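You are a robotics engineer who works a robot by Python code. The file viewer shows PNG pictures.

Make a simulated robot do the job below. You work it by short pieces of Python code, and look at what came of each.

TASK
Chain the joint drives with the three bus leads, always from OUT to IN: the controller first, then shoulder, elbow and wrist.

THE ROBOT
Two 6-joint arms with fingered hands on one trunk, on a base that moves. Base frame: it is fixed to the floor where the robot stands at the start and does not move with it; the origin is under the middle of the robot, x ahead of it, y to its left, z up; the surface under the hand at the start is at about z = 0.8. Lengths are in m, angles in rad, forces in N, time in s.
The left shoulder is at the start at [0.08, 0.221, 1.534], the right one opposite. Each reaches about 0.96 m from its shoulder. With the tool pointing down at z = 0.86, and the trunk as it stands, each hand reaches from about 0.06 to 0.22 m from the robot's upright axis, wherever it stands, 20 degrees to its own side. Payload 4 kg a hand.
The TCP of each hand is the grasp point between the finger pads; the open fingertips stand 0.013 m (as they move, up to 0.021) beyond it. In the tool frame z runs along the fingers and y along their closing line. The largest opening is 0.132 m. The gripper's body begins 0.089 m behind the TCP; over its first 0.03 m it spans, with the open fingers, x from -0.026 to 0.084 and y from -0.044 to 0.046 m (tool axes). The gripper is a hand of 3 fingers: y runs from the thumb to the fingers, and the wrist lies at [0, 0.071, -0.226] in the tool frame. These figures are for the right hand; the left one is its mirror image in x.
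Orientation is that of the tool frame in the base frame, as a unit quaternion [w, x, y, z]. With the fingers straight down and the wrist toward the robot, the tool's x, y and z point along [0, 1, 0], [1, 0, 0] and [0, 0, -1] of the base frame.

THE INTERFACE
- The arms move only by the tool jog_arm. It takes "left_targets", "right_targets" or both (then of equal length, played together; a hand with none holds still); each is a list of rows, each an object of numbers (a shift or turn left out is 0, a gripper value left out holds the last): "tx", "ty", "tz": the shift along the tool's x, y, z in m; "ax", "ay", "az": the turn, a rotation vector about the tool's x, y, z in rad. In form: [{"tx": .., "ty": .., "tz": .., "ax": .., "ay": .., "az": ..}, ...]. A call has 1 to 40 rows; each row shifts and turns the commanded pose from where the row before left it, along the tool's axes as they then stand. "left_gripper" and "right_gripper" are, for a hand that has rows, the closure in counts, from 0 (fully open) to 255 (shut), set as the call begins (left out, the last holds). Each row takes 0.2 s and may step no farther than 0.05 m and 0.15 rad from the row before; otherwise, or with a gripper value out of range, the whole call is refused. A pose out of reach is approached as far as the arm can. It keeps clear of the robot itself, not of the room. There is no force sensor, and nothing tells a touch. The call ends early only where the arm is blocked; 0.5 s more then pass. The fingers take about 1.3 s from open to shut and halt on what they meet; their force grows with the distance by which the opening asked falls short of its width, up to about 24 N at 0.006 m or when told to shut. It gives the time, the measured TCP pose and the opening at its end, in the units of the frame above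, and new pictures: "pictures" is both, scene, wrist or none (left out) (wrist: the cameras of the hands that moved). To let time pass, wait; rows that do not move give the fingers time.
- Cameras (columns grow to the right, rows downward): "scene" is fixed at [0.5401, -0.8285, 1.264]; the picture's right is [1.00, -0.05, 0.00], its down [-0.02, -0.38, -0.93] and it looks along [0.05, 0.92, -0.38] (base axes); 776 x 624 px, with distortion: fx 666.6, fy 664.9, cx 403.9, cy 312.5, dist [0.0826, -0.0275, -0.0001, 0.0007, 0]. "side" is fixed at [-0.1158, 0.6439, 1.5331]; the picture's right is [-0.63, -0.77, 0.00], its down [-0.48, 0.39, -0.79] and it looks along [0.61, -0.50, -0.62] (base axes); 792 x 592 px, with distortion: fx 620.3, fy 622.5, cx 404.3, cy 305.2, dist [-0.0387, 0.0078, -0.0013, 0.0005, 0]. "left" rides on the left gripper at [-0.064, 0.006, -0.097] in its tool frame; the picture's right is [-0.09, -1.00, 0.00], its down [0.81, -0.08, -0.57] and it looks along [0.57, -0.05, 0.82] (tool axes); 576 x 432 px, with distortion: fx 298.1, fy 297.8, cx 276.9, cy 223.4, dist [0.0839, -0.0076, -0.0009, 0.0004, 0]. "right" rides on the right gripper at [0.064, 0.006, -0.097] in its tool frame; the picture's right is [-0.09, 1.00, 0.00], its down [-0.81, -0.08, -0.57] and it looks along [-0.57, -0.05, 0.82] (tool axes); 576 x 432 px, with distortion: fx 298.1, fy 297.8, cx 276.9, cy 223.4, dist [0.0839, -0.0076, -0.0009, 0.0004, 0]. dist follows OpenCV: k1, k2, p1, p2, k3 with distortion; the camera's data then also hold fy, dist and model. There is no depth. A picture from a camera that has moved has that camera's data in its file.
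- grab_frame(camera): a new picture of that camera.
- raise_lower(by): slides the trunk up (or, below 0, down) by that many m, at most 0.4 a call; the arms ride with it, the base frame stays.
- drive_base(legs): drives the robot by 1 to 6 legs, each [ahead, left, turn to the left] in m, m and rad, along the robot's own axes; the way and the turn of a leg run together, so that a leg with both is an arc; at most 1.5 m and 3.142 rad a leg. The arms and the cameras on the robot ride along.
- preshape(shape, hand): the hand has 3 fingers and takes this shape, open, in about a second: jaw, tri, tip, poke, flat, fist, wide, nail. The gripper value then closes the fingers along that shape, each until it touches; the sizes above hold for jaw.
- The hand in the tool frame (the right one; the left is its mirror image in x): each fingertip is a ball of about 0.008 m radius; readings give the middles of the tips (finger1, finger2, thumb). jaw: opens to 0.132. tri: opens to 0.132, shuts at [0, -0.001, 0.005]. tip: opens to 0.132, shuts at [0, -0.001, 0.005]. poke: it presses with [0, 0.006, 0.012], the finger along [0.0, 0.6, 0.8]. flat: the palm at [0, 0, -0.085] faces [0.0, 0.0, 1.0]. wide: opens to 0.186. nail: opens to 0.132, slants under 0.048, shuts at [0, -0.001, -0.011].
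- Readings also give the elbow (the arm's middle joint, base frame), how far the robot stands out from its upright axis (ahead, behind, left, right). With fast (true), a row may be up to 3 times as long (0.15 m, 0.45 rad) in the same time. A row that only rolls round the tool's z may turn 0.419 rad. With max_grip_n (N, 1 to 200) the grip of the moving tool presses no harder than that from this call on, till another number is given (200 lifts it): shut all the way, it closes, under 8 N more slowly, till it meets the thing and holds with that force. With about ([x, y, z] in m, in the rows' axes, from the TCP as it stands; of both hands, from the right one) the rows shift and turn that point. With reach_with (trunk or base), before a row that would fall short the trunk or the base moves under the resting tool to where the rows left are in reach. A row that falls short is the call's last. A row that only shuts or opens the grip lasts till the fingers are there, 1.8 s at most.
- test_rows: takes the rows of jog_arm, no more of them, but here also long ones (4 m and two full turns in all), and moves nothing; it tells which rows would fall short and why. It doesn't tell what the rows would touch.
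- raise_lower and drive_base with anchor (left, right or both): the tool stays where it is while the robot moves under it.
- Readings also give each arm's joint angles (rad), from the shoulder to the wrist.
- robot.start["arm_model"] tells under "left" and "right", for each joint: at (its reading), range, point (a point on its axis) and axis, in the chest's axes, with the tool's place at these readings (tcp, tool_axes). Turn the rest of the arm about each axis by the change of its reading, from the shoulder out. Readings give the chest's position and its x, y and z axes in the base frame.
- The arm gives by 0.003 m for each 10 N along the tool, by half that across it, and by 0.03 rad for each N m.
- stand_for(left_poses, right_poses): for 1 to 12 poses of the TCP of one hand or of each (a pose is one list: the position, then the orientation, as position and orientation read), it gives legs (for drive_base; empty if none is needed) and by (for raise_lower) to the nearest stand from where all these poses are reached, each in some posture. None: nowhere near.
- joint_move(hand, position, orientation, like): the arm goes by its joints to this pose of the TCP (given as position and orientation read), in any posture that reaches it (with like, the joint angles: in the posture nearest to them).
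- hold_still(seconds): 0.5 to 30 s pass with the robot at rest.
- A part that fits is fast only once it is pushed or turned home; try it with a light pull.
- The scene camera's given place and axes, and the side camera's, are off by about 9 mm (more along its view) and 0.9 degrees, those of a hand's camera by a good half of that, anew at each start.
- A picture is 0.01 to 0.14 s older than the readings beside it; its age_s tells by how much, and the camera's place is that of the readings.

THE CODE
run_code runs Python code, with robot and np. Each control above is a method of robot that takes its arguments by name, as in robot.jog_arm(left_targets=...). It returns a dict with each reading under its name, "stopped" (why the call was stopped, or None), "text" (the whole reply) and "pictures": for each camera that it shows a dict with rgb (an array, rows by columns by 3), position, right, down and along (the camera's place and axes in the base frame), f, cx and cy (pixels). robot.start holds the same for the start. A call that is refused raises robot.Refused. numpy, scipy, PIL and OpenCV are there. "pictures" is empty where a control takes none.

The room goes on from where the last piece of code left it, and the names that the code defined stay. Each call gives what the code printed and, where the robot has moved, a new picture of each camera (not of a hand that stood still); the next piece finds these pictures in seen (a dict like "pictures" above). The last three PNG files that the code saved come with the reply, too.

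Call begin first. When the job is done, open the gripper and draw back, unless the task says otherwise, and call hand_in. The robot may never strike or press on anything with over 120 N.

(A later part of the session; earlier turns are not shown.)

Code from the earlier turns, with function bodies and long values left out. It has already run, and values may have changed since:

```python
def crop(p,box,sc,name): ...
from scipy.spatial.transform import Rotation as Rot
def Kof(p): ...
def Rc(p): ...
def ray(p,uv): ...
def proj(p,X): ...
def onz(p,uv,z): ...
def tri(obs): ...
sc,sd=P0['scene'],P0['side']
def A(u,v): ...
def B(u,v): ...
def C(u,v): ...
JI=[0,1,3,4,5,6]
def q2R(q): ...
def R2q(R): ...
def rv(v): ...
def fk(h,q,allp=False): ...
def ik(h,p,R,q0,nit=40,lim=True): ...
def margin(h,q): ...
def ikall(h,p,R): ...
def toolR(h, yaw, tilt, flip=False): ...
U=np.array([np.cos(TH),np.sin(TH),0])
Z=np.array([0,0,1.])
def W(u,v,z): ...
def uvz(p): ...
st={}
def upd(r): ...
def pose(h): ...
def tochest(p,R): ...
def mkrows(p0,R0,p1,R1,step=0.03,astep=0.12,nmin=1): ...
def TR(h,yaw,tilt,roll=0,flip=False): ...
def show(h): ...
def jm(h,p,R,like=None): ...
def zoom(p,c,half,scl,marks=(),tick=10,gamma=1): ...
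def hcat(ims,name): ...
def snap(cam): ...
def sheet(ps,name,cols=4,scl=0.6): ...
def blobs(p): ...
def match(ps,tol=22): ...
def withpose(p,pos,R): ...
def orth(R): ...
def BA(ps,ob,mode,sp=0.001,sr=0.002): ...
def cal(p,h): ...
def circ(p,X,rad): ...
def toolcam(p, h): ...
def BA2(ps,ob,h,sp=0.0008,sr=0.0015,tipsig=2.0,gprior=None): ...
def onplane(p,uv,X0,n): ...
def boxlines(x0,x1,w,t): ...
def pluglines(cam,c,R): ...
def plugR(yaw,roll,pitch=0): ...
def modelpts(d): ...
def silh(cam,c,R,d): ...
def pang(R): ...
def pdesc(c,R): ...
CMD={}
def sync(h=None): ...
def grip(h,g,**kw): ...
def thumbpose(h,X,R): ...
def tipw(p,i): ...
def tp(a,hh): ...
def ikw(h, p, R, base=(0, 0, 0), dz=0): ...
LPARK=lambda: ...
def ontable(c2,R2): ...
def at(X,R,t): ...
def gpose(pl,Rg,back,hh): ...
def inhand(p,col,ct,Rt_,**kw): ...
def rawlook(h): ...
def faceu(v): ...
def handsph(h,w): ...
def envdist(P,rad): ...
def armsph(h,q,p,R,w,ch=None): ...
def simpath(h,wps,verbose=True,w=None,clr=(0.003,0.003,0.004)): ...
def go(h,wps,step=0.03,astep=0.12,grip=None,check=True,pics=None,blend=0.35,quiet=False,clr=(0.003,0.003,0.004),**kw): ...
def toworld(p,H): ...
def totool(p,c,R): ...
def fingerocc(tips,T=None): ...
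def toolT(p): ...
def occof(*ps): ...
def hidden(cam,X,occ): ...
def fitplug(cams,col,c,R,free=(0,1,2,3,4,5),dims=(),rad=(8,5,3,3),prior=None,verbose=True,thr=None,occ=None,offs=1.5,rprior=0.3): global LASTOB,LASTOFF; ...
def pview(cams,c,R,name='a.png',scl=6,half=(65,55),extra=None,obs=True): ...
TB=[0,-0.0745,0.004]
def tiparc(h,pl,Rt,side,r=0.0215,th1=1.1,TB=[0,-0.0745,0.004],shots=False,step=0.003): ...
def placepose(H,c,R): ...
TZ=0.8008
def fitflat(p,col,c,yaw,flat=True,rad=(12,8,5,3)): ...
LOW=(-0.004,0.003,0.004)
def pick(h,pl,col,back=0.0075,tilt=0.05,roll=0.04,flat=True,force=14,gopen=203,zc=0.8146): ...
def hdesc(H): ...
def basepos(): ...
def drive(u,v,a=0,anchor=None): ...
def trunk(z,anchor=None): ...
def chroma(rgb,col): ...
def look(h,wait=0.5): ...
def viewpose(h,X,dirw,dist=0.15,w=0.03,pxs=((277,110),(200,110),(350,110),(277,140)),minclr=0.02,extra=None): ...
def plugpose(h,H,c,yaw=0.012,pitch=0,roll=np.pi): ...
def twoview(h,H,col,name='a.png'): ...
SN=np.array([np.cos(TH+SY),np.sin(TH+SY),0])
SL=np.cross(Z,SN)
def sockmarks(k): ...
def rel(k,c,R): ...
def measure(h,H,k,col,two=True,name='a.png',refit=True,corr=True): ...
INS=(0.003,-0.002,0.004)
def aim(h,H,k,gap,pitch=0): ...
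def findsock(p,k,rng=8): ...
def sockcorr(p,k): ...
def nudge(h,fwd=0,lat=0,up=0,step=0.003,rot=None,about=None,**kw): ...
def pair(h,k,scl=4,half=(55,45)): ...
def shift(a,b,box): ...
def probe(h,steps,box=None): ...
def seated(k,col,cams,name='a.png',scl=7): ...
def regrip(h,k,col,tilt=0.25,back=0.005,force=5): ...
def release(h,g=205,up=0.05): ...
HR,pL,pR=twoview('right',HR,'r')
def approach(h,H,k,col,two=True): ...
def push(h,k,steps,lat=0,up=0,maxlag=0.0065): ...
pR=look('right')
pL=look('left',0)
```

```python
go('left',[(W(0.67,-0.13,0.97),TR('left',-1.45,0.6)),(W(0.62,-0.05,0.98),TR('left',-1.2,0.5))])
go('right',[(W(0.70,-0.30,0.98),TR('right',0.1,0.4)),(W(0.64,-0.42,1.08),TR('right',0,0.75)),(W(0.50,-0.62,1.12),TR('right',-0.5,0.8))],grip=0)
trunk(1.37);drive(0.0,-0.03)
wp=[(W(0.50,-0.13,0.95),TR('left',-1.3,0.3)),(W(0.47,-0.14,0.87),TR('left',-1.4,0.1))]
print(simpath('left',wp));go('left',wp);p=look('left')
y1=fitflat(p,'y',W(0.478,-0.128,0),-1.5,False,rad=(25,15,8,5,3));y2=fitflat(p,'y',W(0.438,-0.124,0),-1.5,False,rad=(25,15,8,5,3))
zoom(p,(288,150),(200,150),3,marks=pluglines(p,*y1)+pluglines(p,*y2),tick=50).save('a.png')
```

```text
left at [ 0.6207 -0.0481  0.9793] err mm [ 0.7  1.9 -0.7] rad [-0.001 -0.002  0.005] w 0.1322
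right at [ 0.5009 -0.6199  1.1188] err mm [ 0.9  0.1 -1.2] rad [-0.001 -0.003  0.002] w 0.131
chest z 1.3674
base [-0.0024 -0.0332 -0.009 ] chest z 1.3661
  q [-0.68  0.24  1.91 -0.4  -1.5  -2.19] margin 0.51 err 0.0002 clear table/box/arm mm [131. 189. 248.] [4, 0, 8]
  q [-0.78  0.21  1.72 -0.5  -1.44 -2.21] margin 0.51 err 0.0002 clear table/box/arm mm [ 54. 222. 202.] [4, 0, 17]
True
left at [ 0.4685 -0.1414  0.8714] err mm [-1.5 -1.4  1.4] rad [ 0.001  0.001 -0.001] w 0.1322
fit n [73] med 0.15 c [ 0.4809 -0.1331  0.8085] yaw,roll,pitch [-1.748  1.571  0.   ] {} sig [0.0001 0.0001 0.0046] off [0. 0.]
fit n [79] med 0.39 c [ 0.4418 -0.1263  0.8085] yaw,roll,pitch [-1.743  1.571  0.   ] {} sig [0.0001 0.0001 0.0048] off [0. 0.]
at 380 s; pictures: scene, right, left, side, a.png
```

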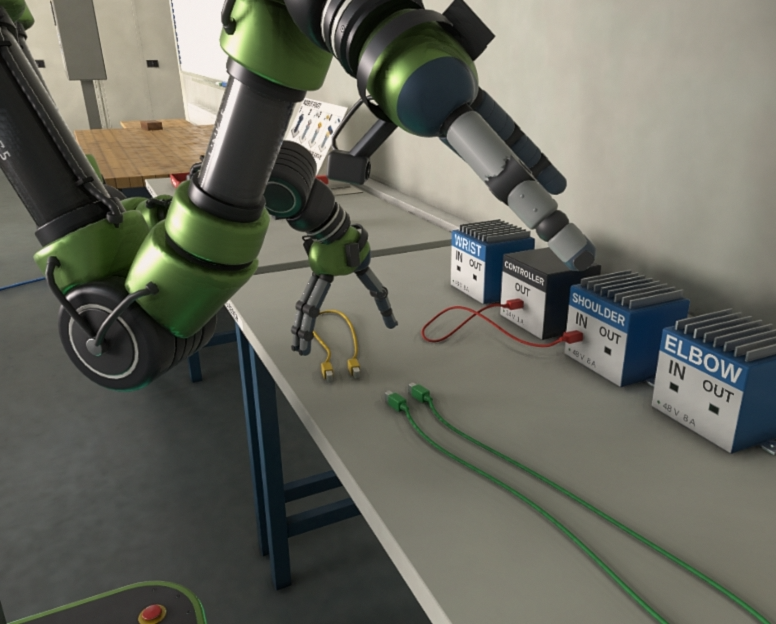

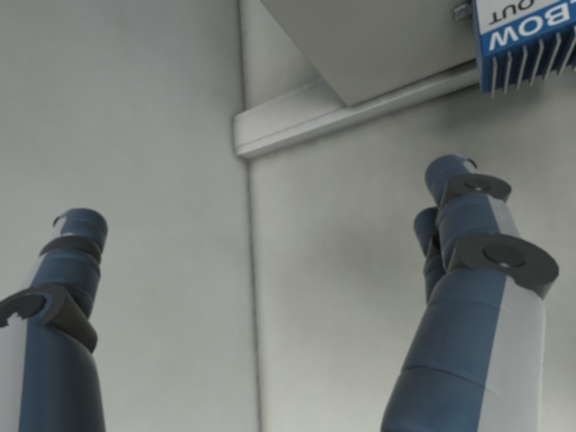

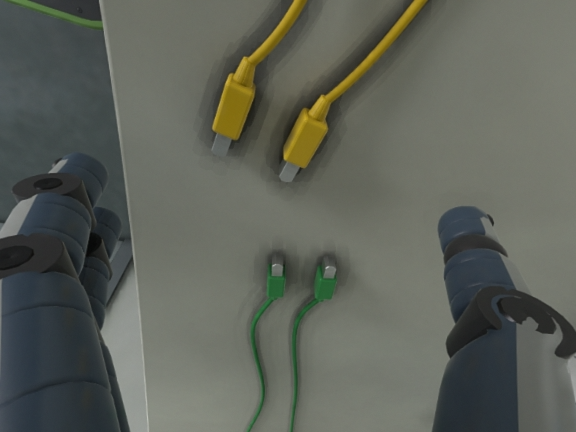

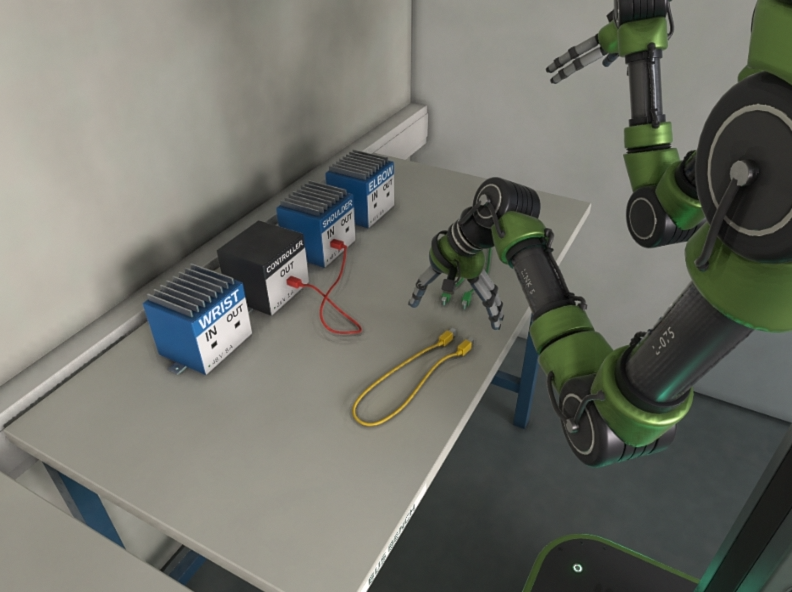

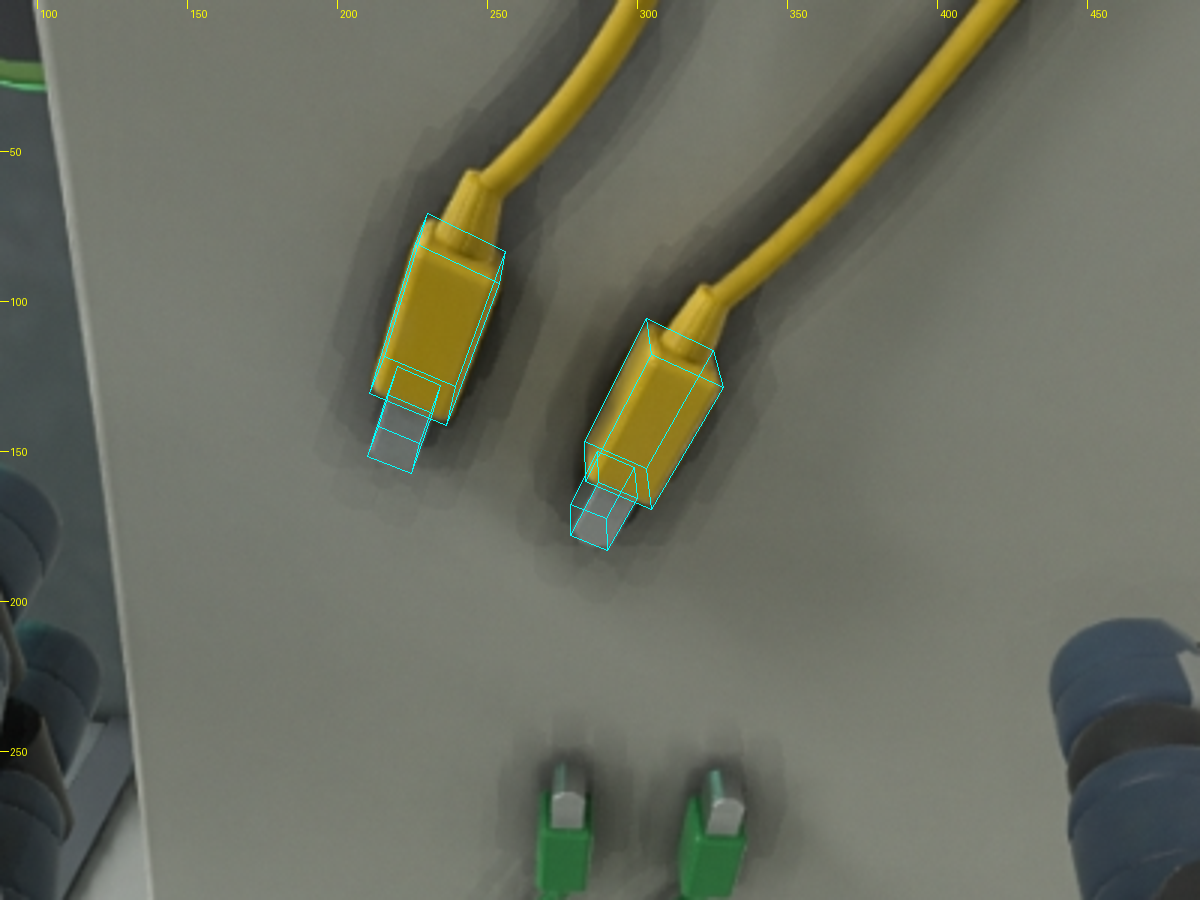

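```python
def hover(h,pl,col,Rt,flat=False):
    go(h,[(np.r_[CMD[h][0][:2],max(CMD[h][0][2],0.875)],CMD[h][1]),at(np.r_[pl[0][:2],TZ+0.055],Rt,TB),at(np.r_[pl[0][:2],TZ+0.042],Rt,TB)],grip=0);p=look(h)
    return fitflat(p,col,pl[0],pang(pl[1])[0],flat),p
Rt=TR('left',-0.9,0.2,-0.16)
y1,p=hover('left',y1,'y',Rt)
ims=tiparc('left',y1,Rt,+1,r=0.022,shots=True)
p=look('left');sheet([zoom(q,(450,190),(125,100),2) for q in ims+[p]],'a.png',3,1)
```

```text
left at [ 0.4239 -0.1759  0.858 ] err mm [ 0.7  1.9 -0.5] rad [ 0.004 -0.001  0.002] w 0.1322
fit n [101] med 0.15 c [ 0.4803 -0.133   0.8085] yaw,roll,pitch [-1.745  1.571  0.   ] {} sig [0.0001 0.0001 0.0045] off [0. 0.]
left at [ 0.4266 -0.1767  0.8457] err mm [0.2 1.7 0.3] rad [ 0.004 -0.001  0.002] w 0.1322
left at [ 0.4352 -0.1801  0.8379] err mm [-1.5  0.1  0.7] rad [ 0.001 -0.005 -0.002] w 0.1322
left at [ 0.4426 -0.1812  0.8333] err mm [ 0.1  0.  -0.8] rad [ 0.001 -0.002  0.001] w 0.1322
left at [ 0.4468 -0.1823  0.8303] err mm [-0.2 -0.3  1. ] rad [-0.001 -0.001  0.001] w 0.1322
left at [ 0.4471 -0.183   0.8273] err mm [-1.5 -0.7  0.8] rad [-0.001 -0.001  0.001] w 0.1322
left at [ 0.4538 -0.1836  0.8614] err mm [-0.7 -0.3 -0.1] rad [-0.001 -0.001  0.001] w 0.1322
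at 390 s; pictures: scene, left, side, a.png
```

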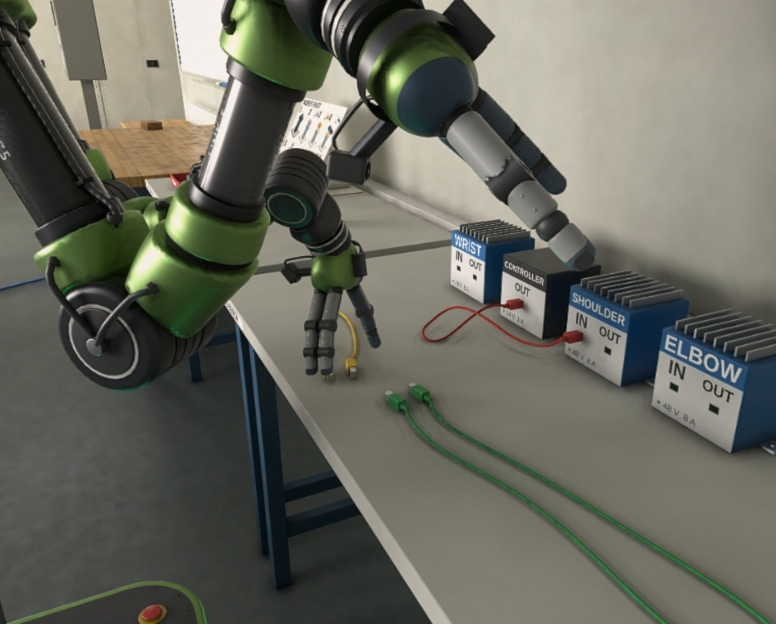

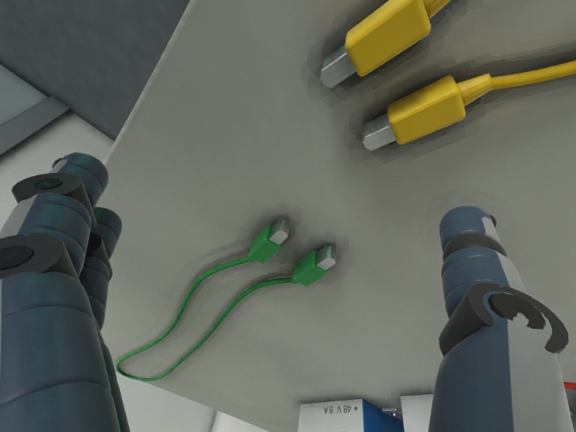

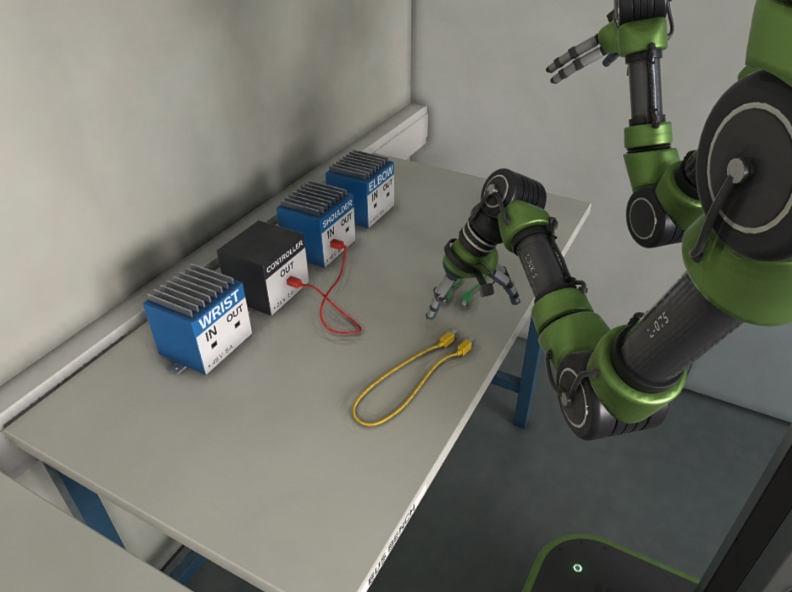

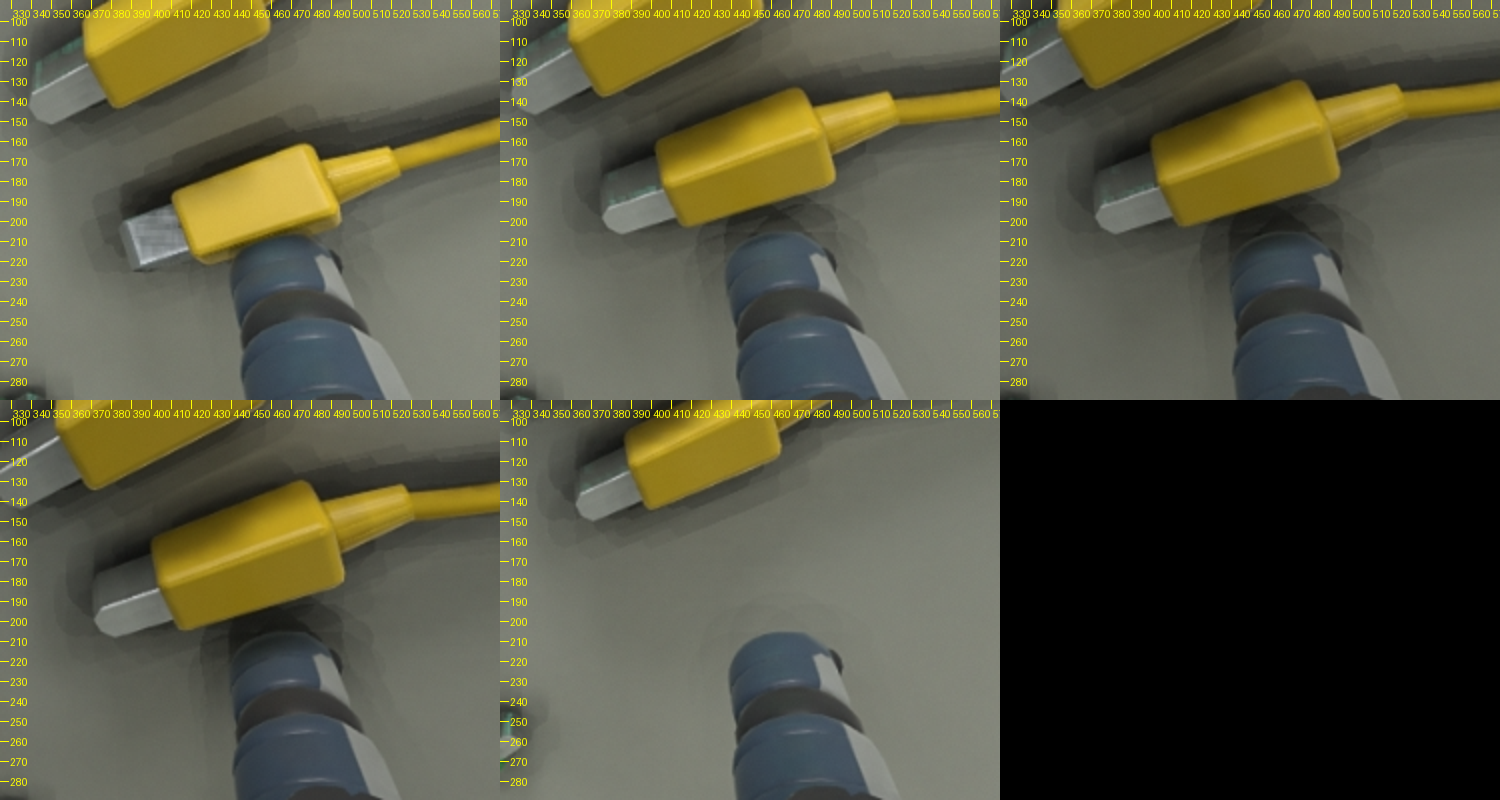

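```python
y1,p=hover('left',(y1[0]-0.004*U,y1[1]),'y',Rt)
ims=tiparc('left',y1,Rt,+1,r=0.0205,th1=1.1,shots=False)
p=look('left');zoom(p,(420,150),(140,120),3).save('a.png')
```

```text
left at [ 0.4189 -0.1783  0.8582] err mm [ 0.2 -0.5 -0.3] rad [-0.001 -0.001  0.001] w 0.1322
fit n [106] med 0.17 c [ 0.4766 -0.1302  0.8085] yaw,roll,pitch [-1.79   1.571  0.   ] {} sig [0.0001 0.0001 0.0042] off [0. 0.]
left at [ 0.424  -0.1743  0.8459] err mm [1.2 1.4 0.5] rad [-0.001 -0.001 -0.001] w 0.1322
left at [ 0.4435 -0.1812  0.8261] err mm [ 0.1 -0.9  0.3] rad [-0.003  0.001  0.001] w 0.1322
left at [ 0.4494 -0.1832  0.8605] err mm [ 0.2 -1.6 -0.3] rad [-0.004 -0.001  0.001] w 0.1322
at 399 s; pictures: scene, left, side, a.png
```

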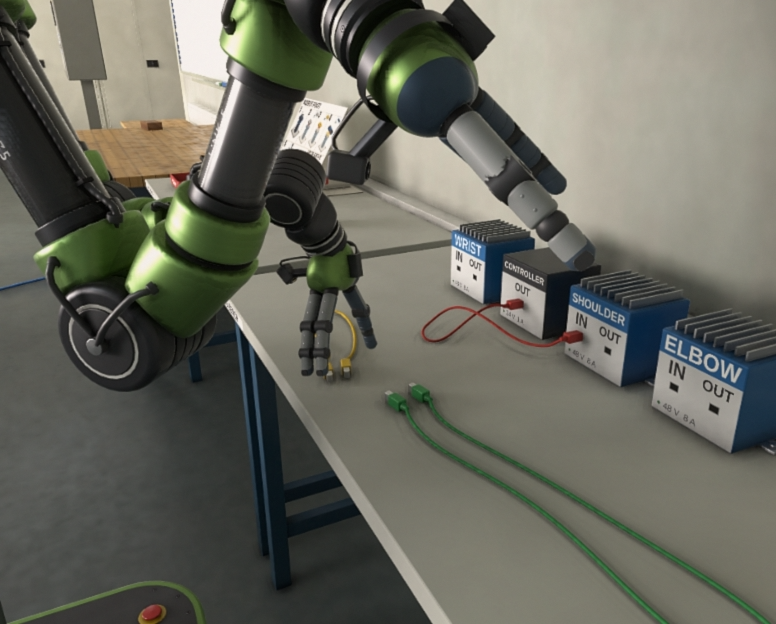

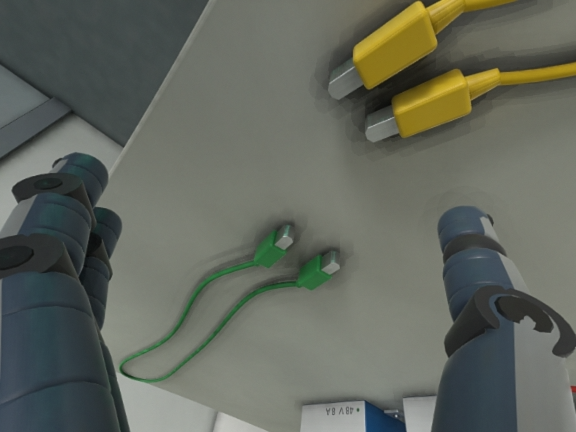

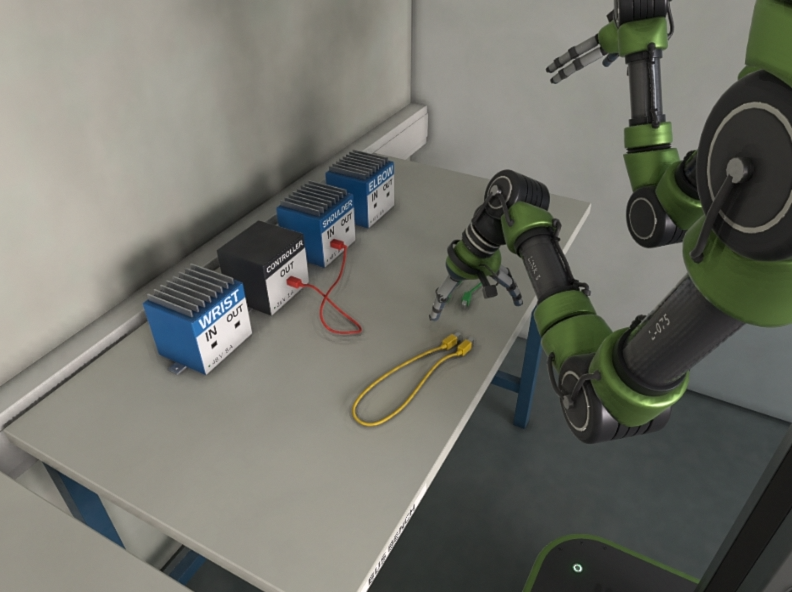

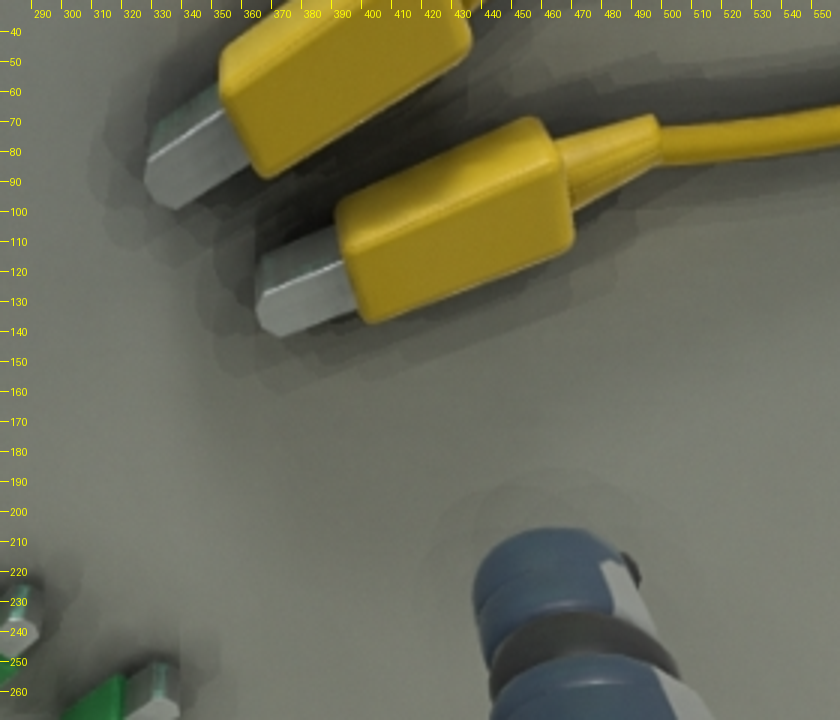

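```python
go('left',(W(0.465,-0.135,0.86),TR('left',-1.6,0.1)));p=look('left')
y1=fitflat(p,'y',y1[0]-0.007*U,-1.79,False,rad=(15,8,5,3));y2=fitflat(p,'y',y2[0],-1.743,False,rad=(8,5,3))
gap=np.linalg.norm(y1[0]-y2[0]);print('centres apart',gap)
f=(y1[1][:,0]+y2[1][:,0]);f/=np.linalg.norm(f);d=np.cross(Z,f)
mid=(y1[0]+y2[0])/2;mid[2]=TZ+0.0105;fr=max((y1[0]-mid)@f,(y2[0]-mid)@f)
X0=mid+f*(fr+0.021);print(uvz(X0),fr)
go('left',[at(X0+Z*0.04,Rt,TB),at(X0+Z*0.02,Rt,TB)]);go('left',at(X0,Rt,TB),step=0.005,clr=LOW)
p1=look('left',0)
go('left',[at(X0+d*0.012,Rt,TB),at(X0+d*0.014-f*0.019,Rt,TB),at(X0+d*0.052-f*0.019,Rt,TB)],step=0.005,clr=LOW,blend=0)
p2=look('left',0)
go('left',[at(X0+d*0.046-f*0.019+Z*0.003,Rt,TB),at(X0+d*0.046-f*0.019+Z*0.045,Rt,TB)],step=0.01,clr=LOW)
go('left',(W(0.50,-0.135,0.86),TR('left',-1.5,0.1)));p=look('left')
hcat([zoom(q,(430,170),(140,120),2) for q in(p1,p2)],'a.png')
```

```text
left at [ 0.4648 -0.1355  0.8595] err mm [-0.2 -0.5 -0.5] rad [-0.001 -0.002 -0.003] w 0.1322
fit n [75] med 0.16 c [ 0.4703 -0.1261  0.8085] yaw,roll,pitch [-1.858  1.571  0.   ] {} sig [0.     0.0001 0.0043] off [0. 0.]
fit n [76] med 0.33 c [ 0.4417 -0.1252  0.8085] yaw,roll,pitch [-1.737  1.571  0.   ] {} sig [0.0001 0.0001 0.0045] off [0. 0.]
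centres apart 0.02862328570681917
[ 0.4506 -0.1488  0.8113] 0.0027992058839537287
left at [ 0.3937 -0.1941  0.8481] err mm [ 0.8 -0.6  1.1] rad [ 0.003  0.004 -0.002] w 0.1322
left at [ 0.3916 -0.194   0.8305] err mm [-1.4 -0.5  3.5] rad [ 0.009 -0.02   0.004] w 0.1301
left at [ 0.4461 -0.1864  0.8249] err mm [-1.8  0.3 -2.1] rad [-0.     0.003 -0.001] w 0.1314
left at [ 0.4415 -0.1856  0.8689] err mm [-0.6 -0.2 -3.1] rad [-0.001  0.002 -0.001] w 0.1313
left at [ 0.5    -0.1353  0.8587] err mm [-0.  -0.3 -1.3] rad [-0.001  0.006 -0.002] w 0.1313
at 413 s; pictures: scene, left, side, a.png
```

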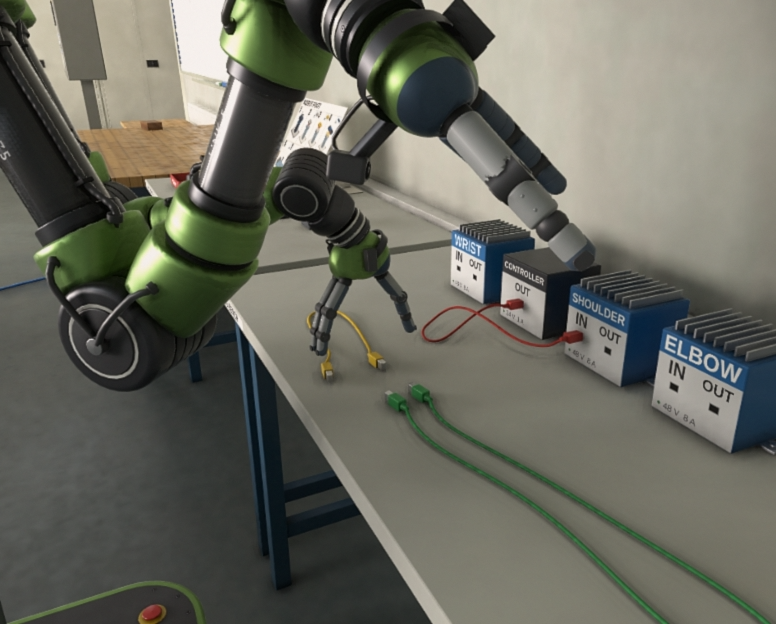

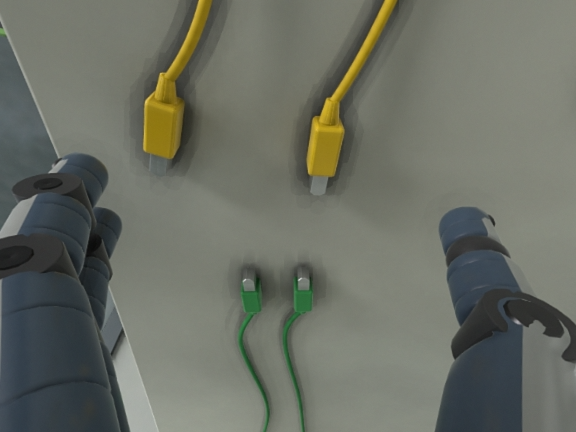

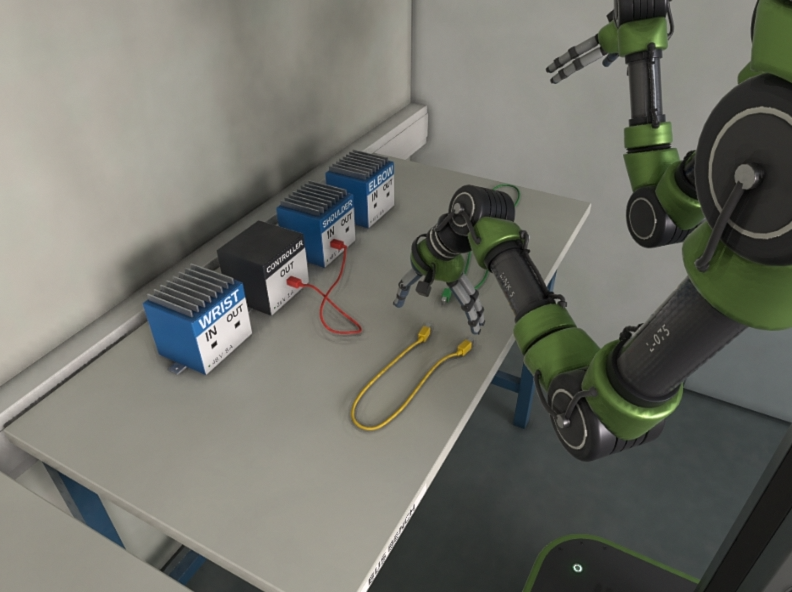

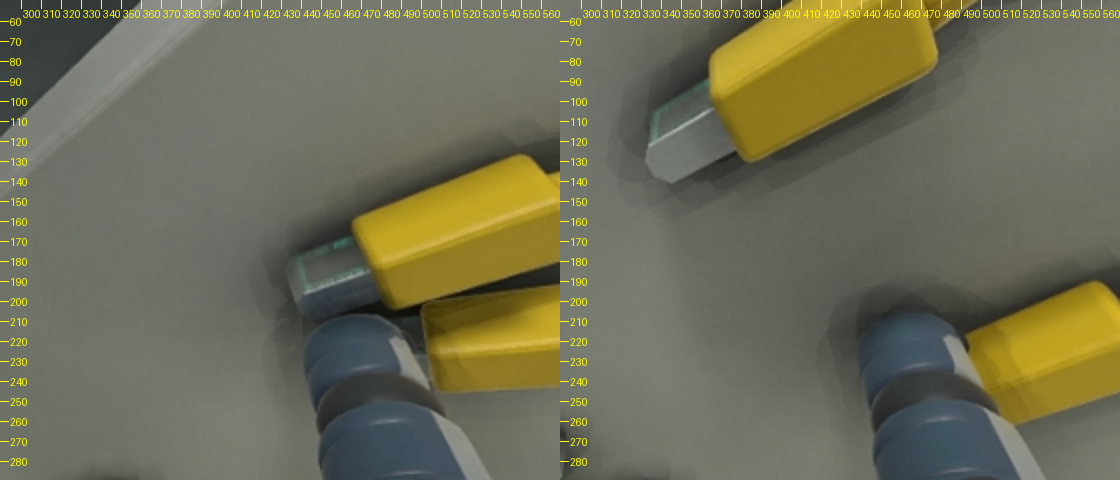

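```python
X=onz(p,(325,147),TZ+0.008);y1=fitflat(p,'y',X,-1.5,False,rad=(15,8,5,3));y2=fitflat(p,'y',y2[0],-1.743,False,rad=(8,5,3))
HL=pick('left',y1,'y',back=0.004,tilt=0.05,roll=0.0,flat=False,force=12,gopen=205,zc=0.8160)
```

```text
fit n [78] med 0.12 c [ 0.5197 -0.1239  0.8085] yaw,roll,pitch [-1.486  1.571  0.   ] {} sig [0.0001 0.0001 0.0039] off [0. 0.]
fit n [82] med 0.2 c [ 0.4421 -0.1256  0.8085] yaw,roll,pitch [-1.739  1.571  0.   ] {} sig [0.     0.0001 0.0037] off [0. 0.]
fit n [74] med 0.3 c [ 0.52   -0.1233  0.8085] yaw,roll,pitch [-1.487  1.571  0.   ] {} sig [0.0001 0.0001 0.0045] off [0. 0.]
corr [-0.0002  0.0001  0.    ]
left at [ 0.519  -0.1183  0.8162] err mm [0.  0.8 0.2] rad [0.001 0.003 0.001] w 0.0256
grip 255 w 0.0096 [[-0.0121, 0.0132, 0.0046], [0.012, 0.0126, 0.0049], [0.0003, -0.0116, 0.0035]]
expected in hand [3.3 1.2 7.1]
left at [ 0.5193 -0.1198  0.8515] err mm [ 0.3 -0.7  0.5] rad [0.001 0.003 0.001] w 0.0096
[[-0.0121, 0.0132, 0.0046], [0.012, 0.0126, 0.0049], [0.0003, -0.0116, 0.0035]] 0.0096
in hand c [4.1 1.  4.4] axis [ 0.985 -0.106  0.134] wide [ 0.139  0.044 -0.989]
at 423 s; pictures: scene, left, side, a.png
```

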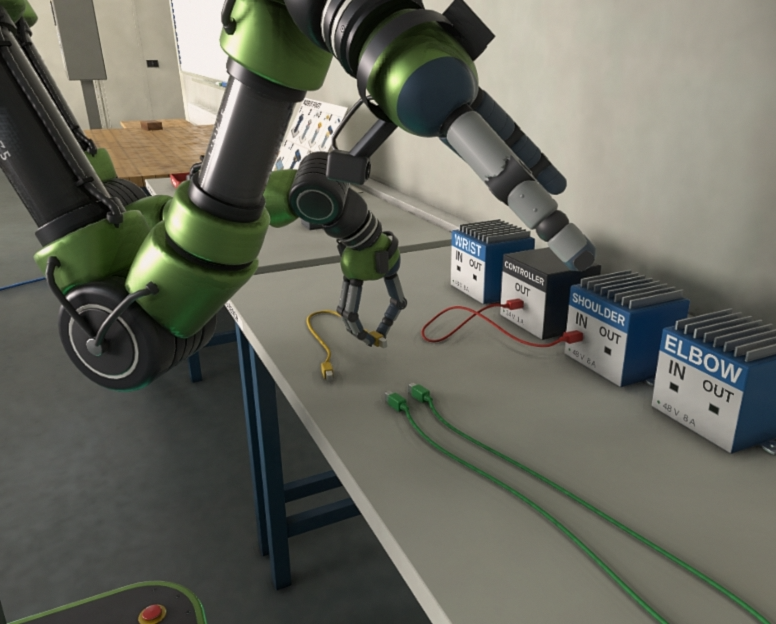

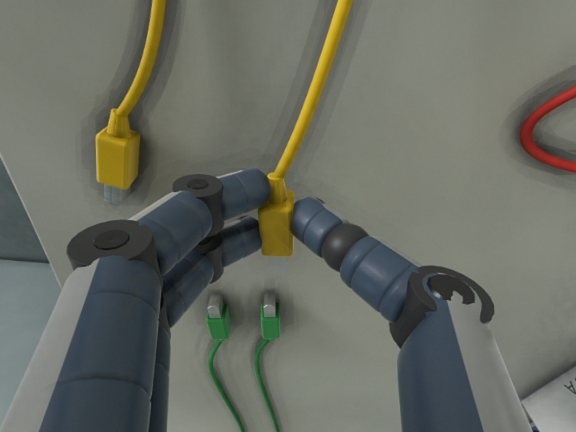

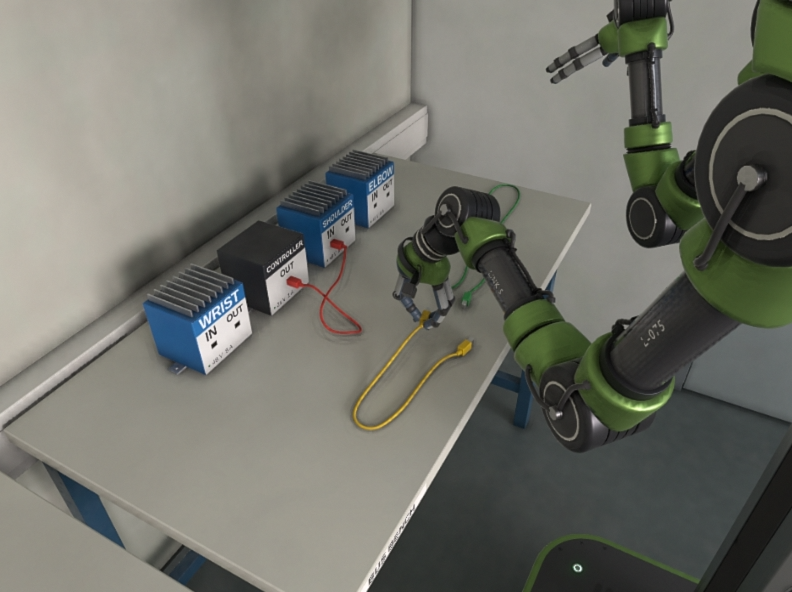

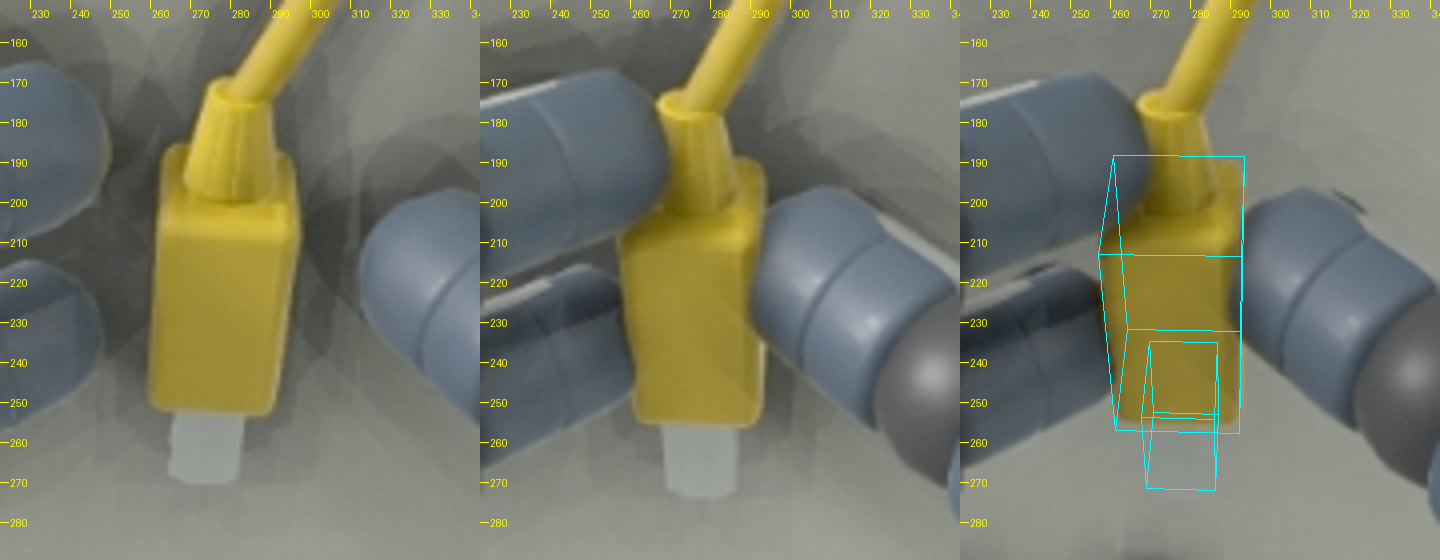

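```python
print('corner',uvz(onplane(sd,(412,60),U*1.0,U)),'wall foot',uvz(onz(sd,(600,362),0.0)),uvz(onz(sd,(750,405),0.0)))
for bu,bv in((0.0,-0.15),(0.03,-0.25),(0.05,-0.35)):
  for dz in(-0.17,-0.25):
    for rl in(0,-1.0,-1.6,-2.1,-2.5):
        so=ikw('left',W(0.64,-0.31,0.93),TR('left',-0.3,0.2,rl),(bu,bv,0),dz)
        print(bu,bv,dz,rl,[(np.round(q[JI],2).tolist(),round(fk('left',q,True)[2][2]+1.533+dz,2)) for q in so if q[5]<0])
```

```text
corner [ 1.     -1.011   0.9774] wall foot [ 0.2857 -1.1193  0.    ] [-0.2155 -1.1485  0.    ]
0.0 -0.15 -0.17 0 [([-0.72, 0.89, 0.77, -0.72, -1.76, -1.18], np.float64(1.16))]
0.0 -0.15 -0.17 -1.0 [([-0.38, 0.66, 1.07, 0.28, -1.55, -1.32], np.float64(1.09))]
0.0 -0.15 -0.17 -1.6 [([-0.26, 0.73, 0.6, 0.93, -1.31, -1.66], np.float64(1.11))]
0.0 -0.15 -0.17 -2.1 []
0.0 -0.15 -0.17 -2.5 []
0.0 -0.15 -0.25 0 [([-0.72, 0.92, 0.95, -0.76, -1.92, -1.33], np.float64(1.09))]
0.0 -0.15 -0.25 -1.0 [([-0.38, 0.7, 1.23, 0.28, -1.75, -1.26], np.float64(1.02))]
0.0 -0.15 -0.25 -1.6 [([-0.26, 0.65, 0.98, 0.89, -1.49, -1.42], np.float64(1.01))]
0.0 -0.15 -0.25 -2.1 []
0.0 -0.15 -0.25 -2.5 []
0.03 -0.25 -0.17 0 [([-0.62, 0.58, 1.33, -0.76, -1.88, -1.43], np.float64(1.07))]
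0.03 -0.25 -0.17 -1.0 [([-0.23, 0.48, 1.38, 0.3, -1.71, -1.42], np.float64(1.05))]
0.03 -0.25 -0.17 -1.6 [([-0.1, 0.51, 0.99, 0.9, -1.53, -1.62], np.float64(1.06))]
0.03 -0.25 -0.17 -2.1 []
0.03 -0.25 -0.17 -2.5 []
0.03 -0.25 -0.25 0 []
0.03 -0.25 -0.25 -1.0 [([-0.23, 0.54, 1.52, 0.32, -1.9, -1.36], np.float64(0.98))]
0.03 -0.25 -0.25 -1.6 [([-0.1, 0.49, 1.25, 0.91, -1.68, -1.43], np.float64(0.97))]
0.03 -0.25 -0.25 -2.1 [([-0.09, 0.55, 0.82, 1.39, -1.59, -1.67], np.float64(0.98))]
0.03 -0.25 -0.25 -2.5 []
0.05 -0.35 -0.17 0 [([-0.48, 0.4, 1.63, -0.76, -1.88, -1.61], np.float64(1.03))]
0.05 -0.35 -0.17 -1.0 [([-0.05, 0.38, 1.52, 0.33, -1.82, -1.57], np.float64(1.03))]
0.05 -0.35 -0.17 -1.6 [([0.09, 0.44, 1.11, 0.89, -1.7, -1.7], np.float64(1.04))]
0.05 -0.35 -0.17 -2.1 []
0.05 -0.35 -0.17 -2.5 []
0.05 -0.35 -0.25 0 []
0.05 -0.35 -0.25 -1.0 []
0.05 -0.35 -0.25 -1.6 [([0.09, 0.43, 1.35, 0.93, -1.85, -1.51], np.float64(0.96))]
0.05 -0.35 -0.25 -2.1 [([0.09, 0.47, 0.96, 1.36, -1.78, -1.66], np.float64(0.97))]
0.05 -0.35 -0.25 -2.5 [([0.03, 0.6, 0.46, 1.68, -1.82, -1.89], np.float64(1.0))]
at 423 s; pictures: none, as the robot has not moved
```

```python
_env=envdist
def envdist(P,rad):
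    d,db=_env(P,rad);return d,np.minimum(db,uvz(P)[:,1]+0.98-rad)
go('right',[(W(0.60,-0.45,1.16),TR('right',0,0.9))])
wp=[(W(0.54,-0.10,0.90),TR('left',-1.3,0.15)),(W(0.58,-0.08,0.92),TR('left',-0.8,0.25))]
go('left',wp,step=0.018)
drive(0.05,-0.27);show('left');show('right')
wp=[(W(0.64,-0.31,0.93),TR('left',-0.45,0.35,-0.5)),(W(0.64,-0.31,0.94),TR('left',-0.3,0.25,-1.0)),(W(0.64,-0.31,0.94),TR('left',-0.3,0.2,-1.6))]
print(simpath('left',wp))
```

```text
right at [ 0.5991 -0.4484  1.1584] err mm [-0.9  1.6 -1.6] rad [-0.005 -0.003 -0.   ] w 0.131
left at [ 0.5809 -0.0784  0.9197] err mm [ 0.9  1.6 -0.3] rad [ 0.002 -0.001  0.   ] w 0.0095
base [ 0.0583 -0.2644 -0.004 ] chest z 1.3663
left uvz [ 0.6347 -0.3134  0.9183] z-axis [ 0.1721 -0.1772 -0.969 ] x [ 0.6738 -0.6964  0.247 ] q [-0.588  0.361  1.646 -0.63  -1.593 -1.84 ] w 0.0095
right uvz [ 0.6518 -0.6829  1.1591] z-axis [ 0.7849 -0.0035 -0.6196] x [-0.6196 -0.0038 -0.7849] q [ 0.342  0.328  2.285 -0.414 -1.58  -1.81 ] w 0.131
  q [-0.4   0.38  1.65 -0.21 -1.74 -1.49] margin 0.26 err 0.0000 clear table/box/arm mm [102. 134. 221.] [4, 2, 17]
  q [-0.21  0.39  1.54  0.3  -1.75 -1.39] margin 0.25 err 0.0000 clear table/box/arm mm [111. 138. 298.] [0, 2, 19]
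  q [-0.06  0.43  1.13  0.9  -1.6  -1.59] margin 0.25 err 0.0000 clear table/box/arm mm [ 83. 110. 316.] [2, 16, 9]
True
at 430 s; pictures: scene, right, left, side
```

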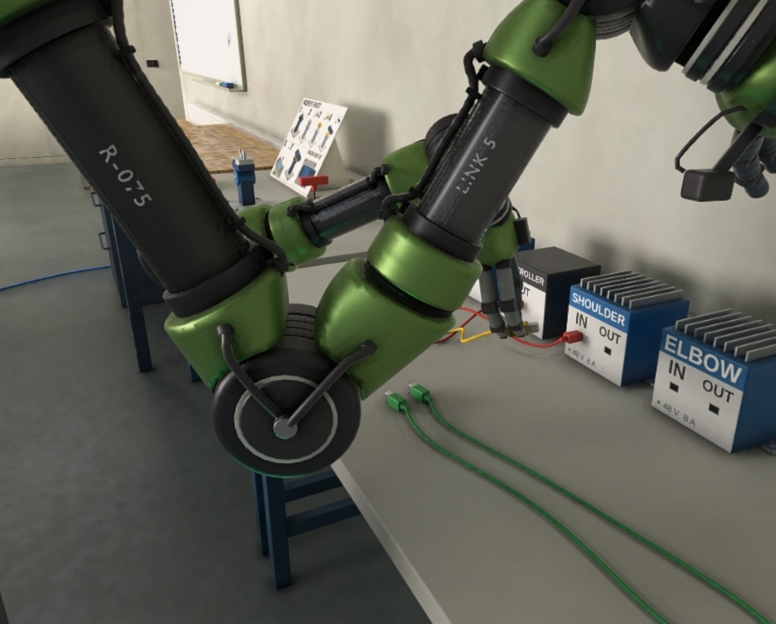

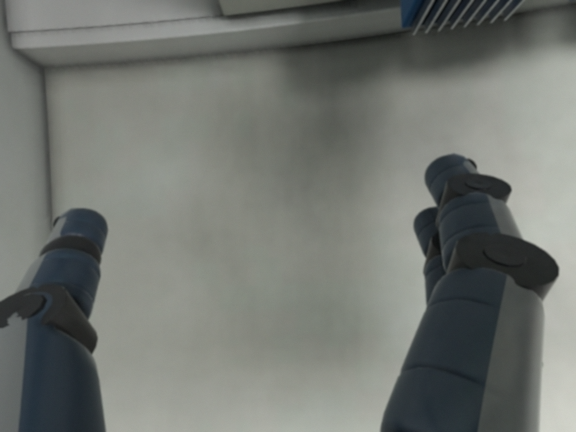

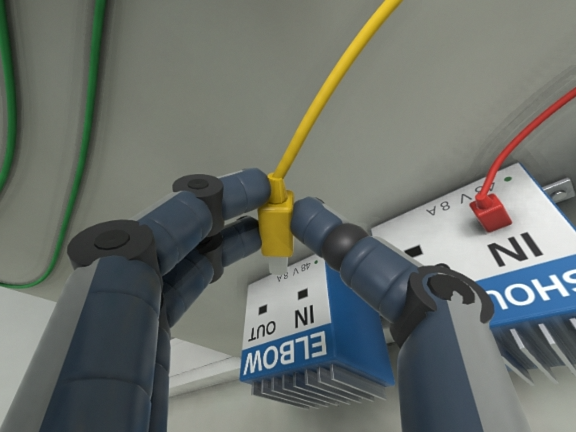

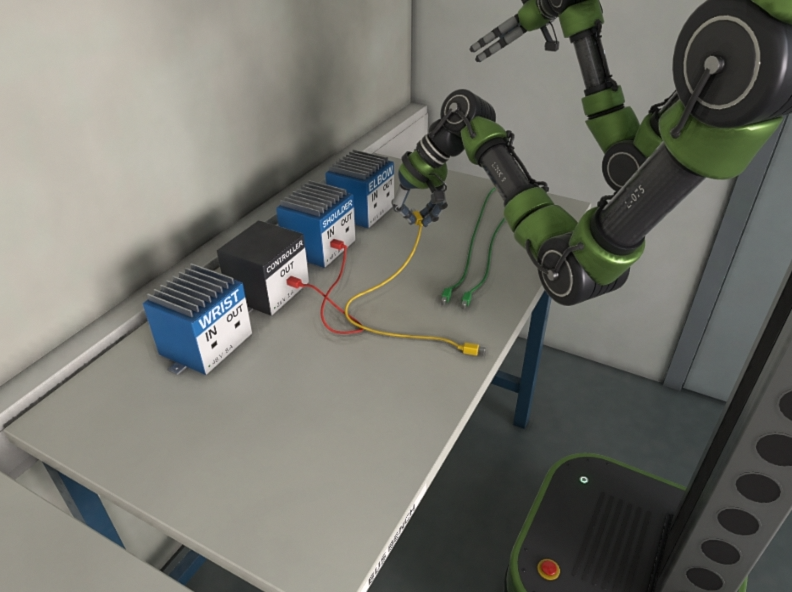

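```python
go('left',wp,astep=0.1)
ps=[snap('side')]
wp2=[(W(0.64,-0.31,0.99),TR('left',-0.3,0.2,-1.6))];go('left',wp2);trunk(1.30);ps.append(snap('side'))
for rl in(-1.9,-2.2):
    wp2=[(W(0.63,-0.31,0.935),TR('left',-0.3,0.2,rl))]
    if simpath('left',wp2): go('left',wp2);upd(robot.hold_still(seconds=0.5));ps.append(snap('side'))
sheet([zoom(q,(420,310),(110,80),3) for q in ps],'a.png',2,1)
```

```text
left at [ 0.6406 -0.3093  0.941 ] err mm [0.6 0.7 1. ] rad [-0.003  0.003 -0.   ] w 0.0095
left at [ 0.6387 -0.3109  0.9897] err mm [-1.3 -0.9 -0.3] rad [ 0.     0.003 -0.   ] w 0.0095
chest z 1.3004
  q [-0.05  0.41  1.14  1.2  -1.64 -1.54] margin 0.33 err 0.0000 clear table/box/arm mm [ 54.  92. 306.] [12, 17, 8]
left at [ 0.6309 -0.309   0.9355] err mm [0.9 1.  0.5] rad [ 0.004 -0.006  0.006] w 0.0095
  q [-0.07  0.46  0.86  1.48 -1.62 -1.71] margin 0.38 err 0.0000 clear table/box/arm mm [  9.  92. 308.] [17, 17, 8]
left at [ 0.6309 -0.3099  0.9345] err mm [ 0.9  0.1 -0.5] rad [ 0.001 -0.002  0.004] w 0.0095
at 440 s; pictures: scene, right, left, side, a.png
```

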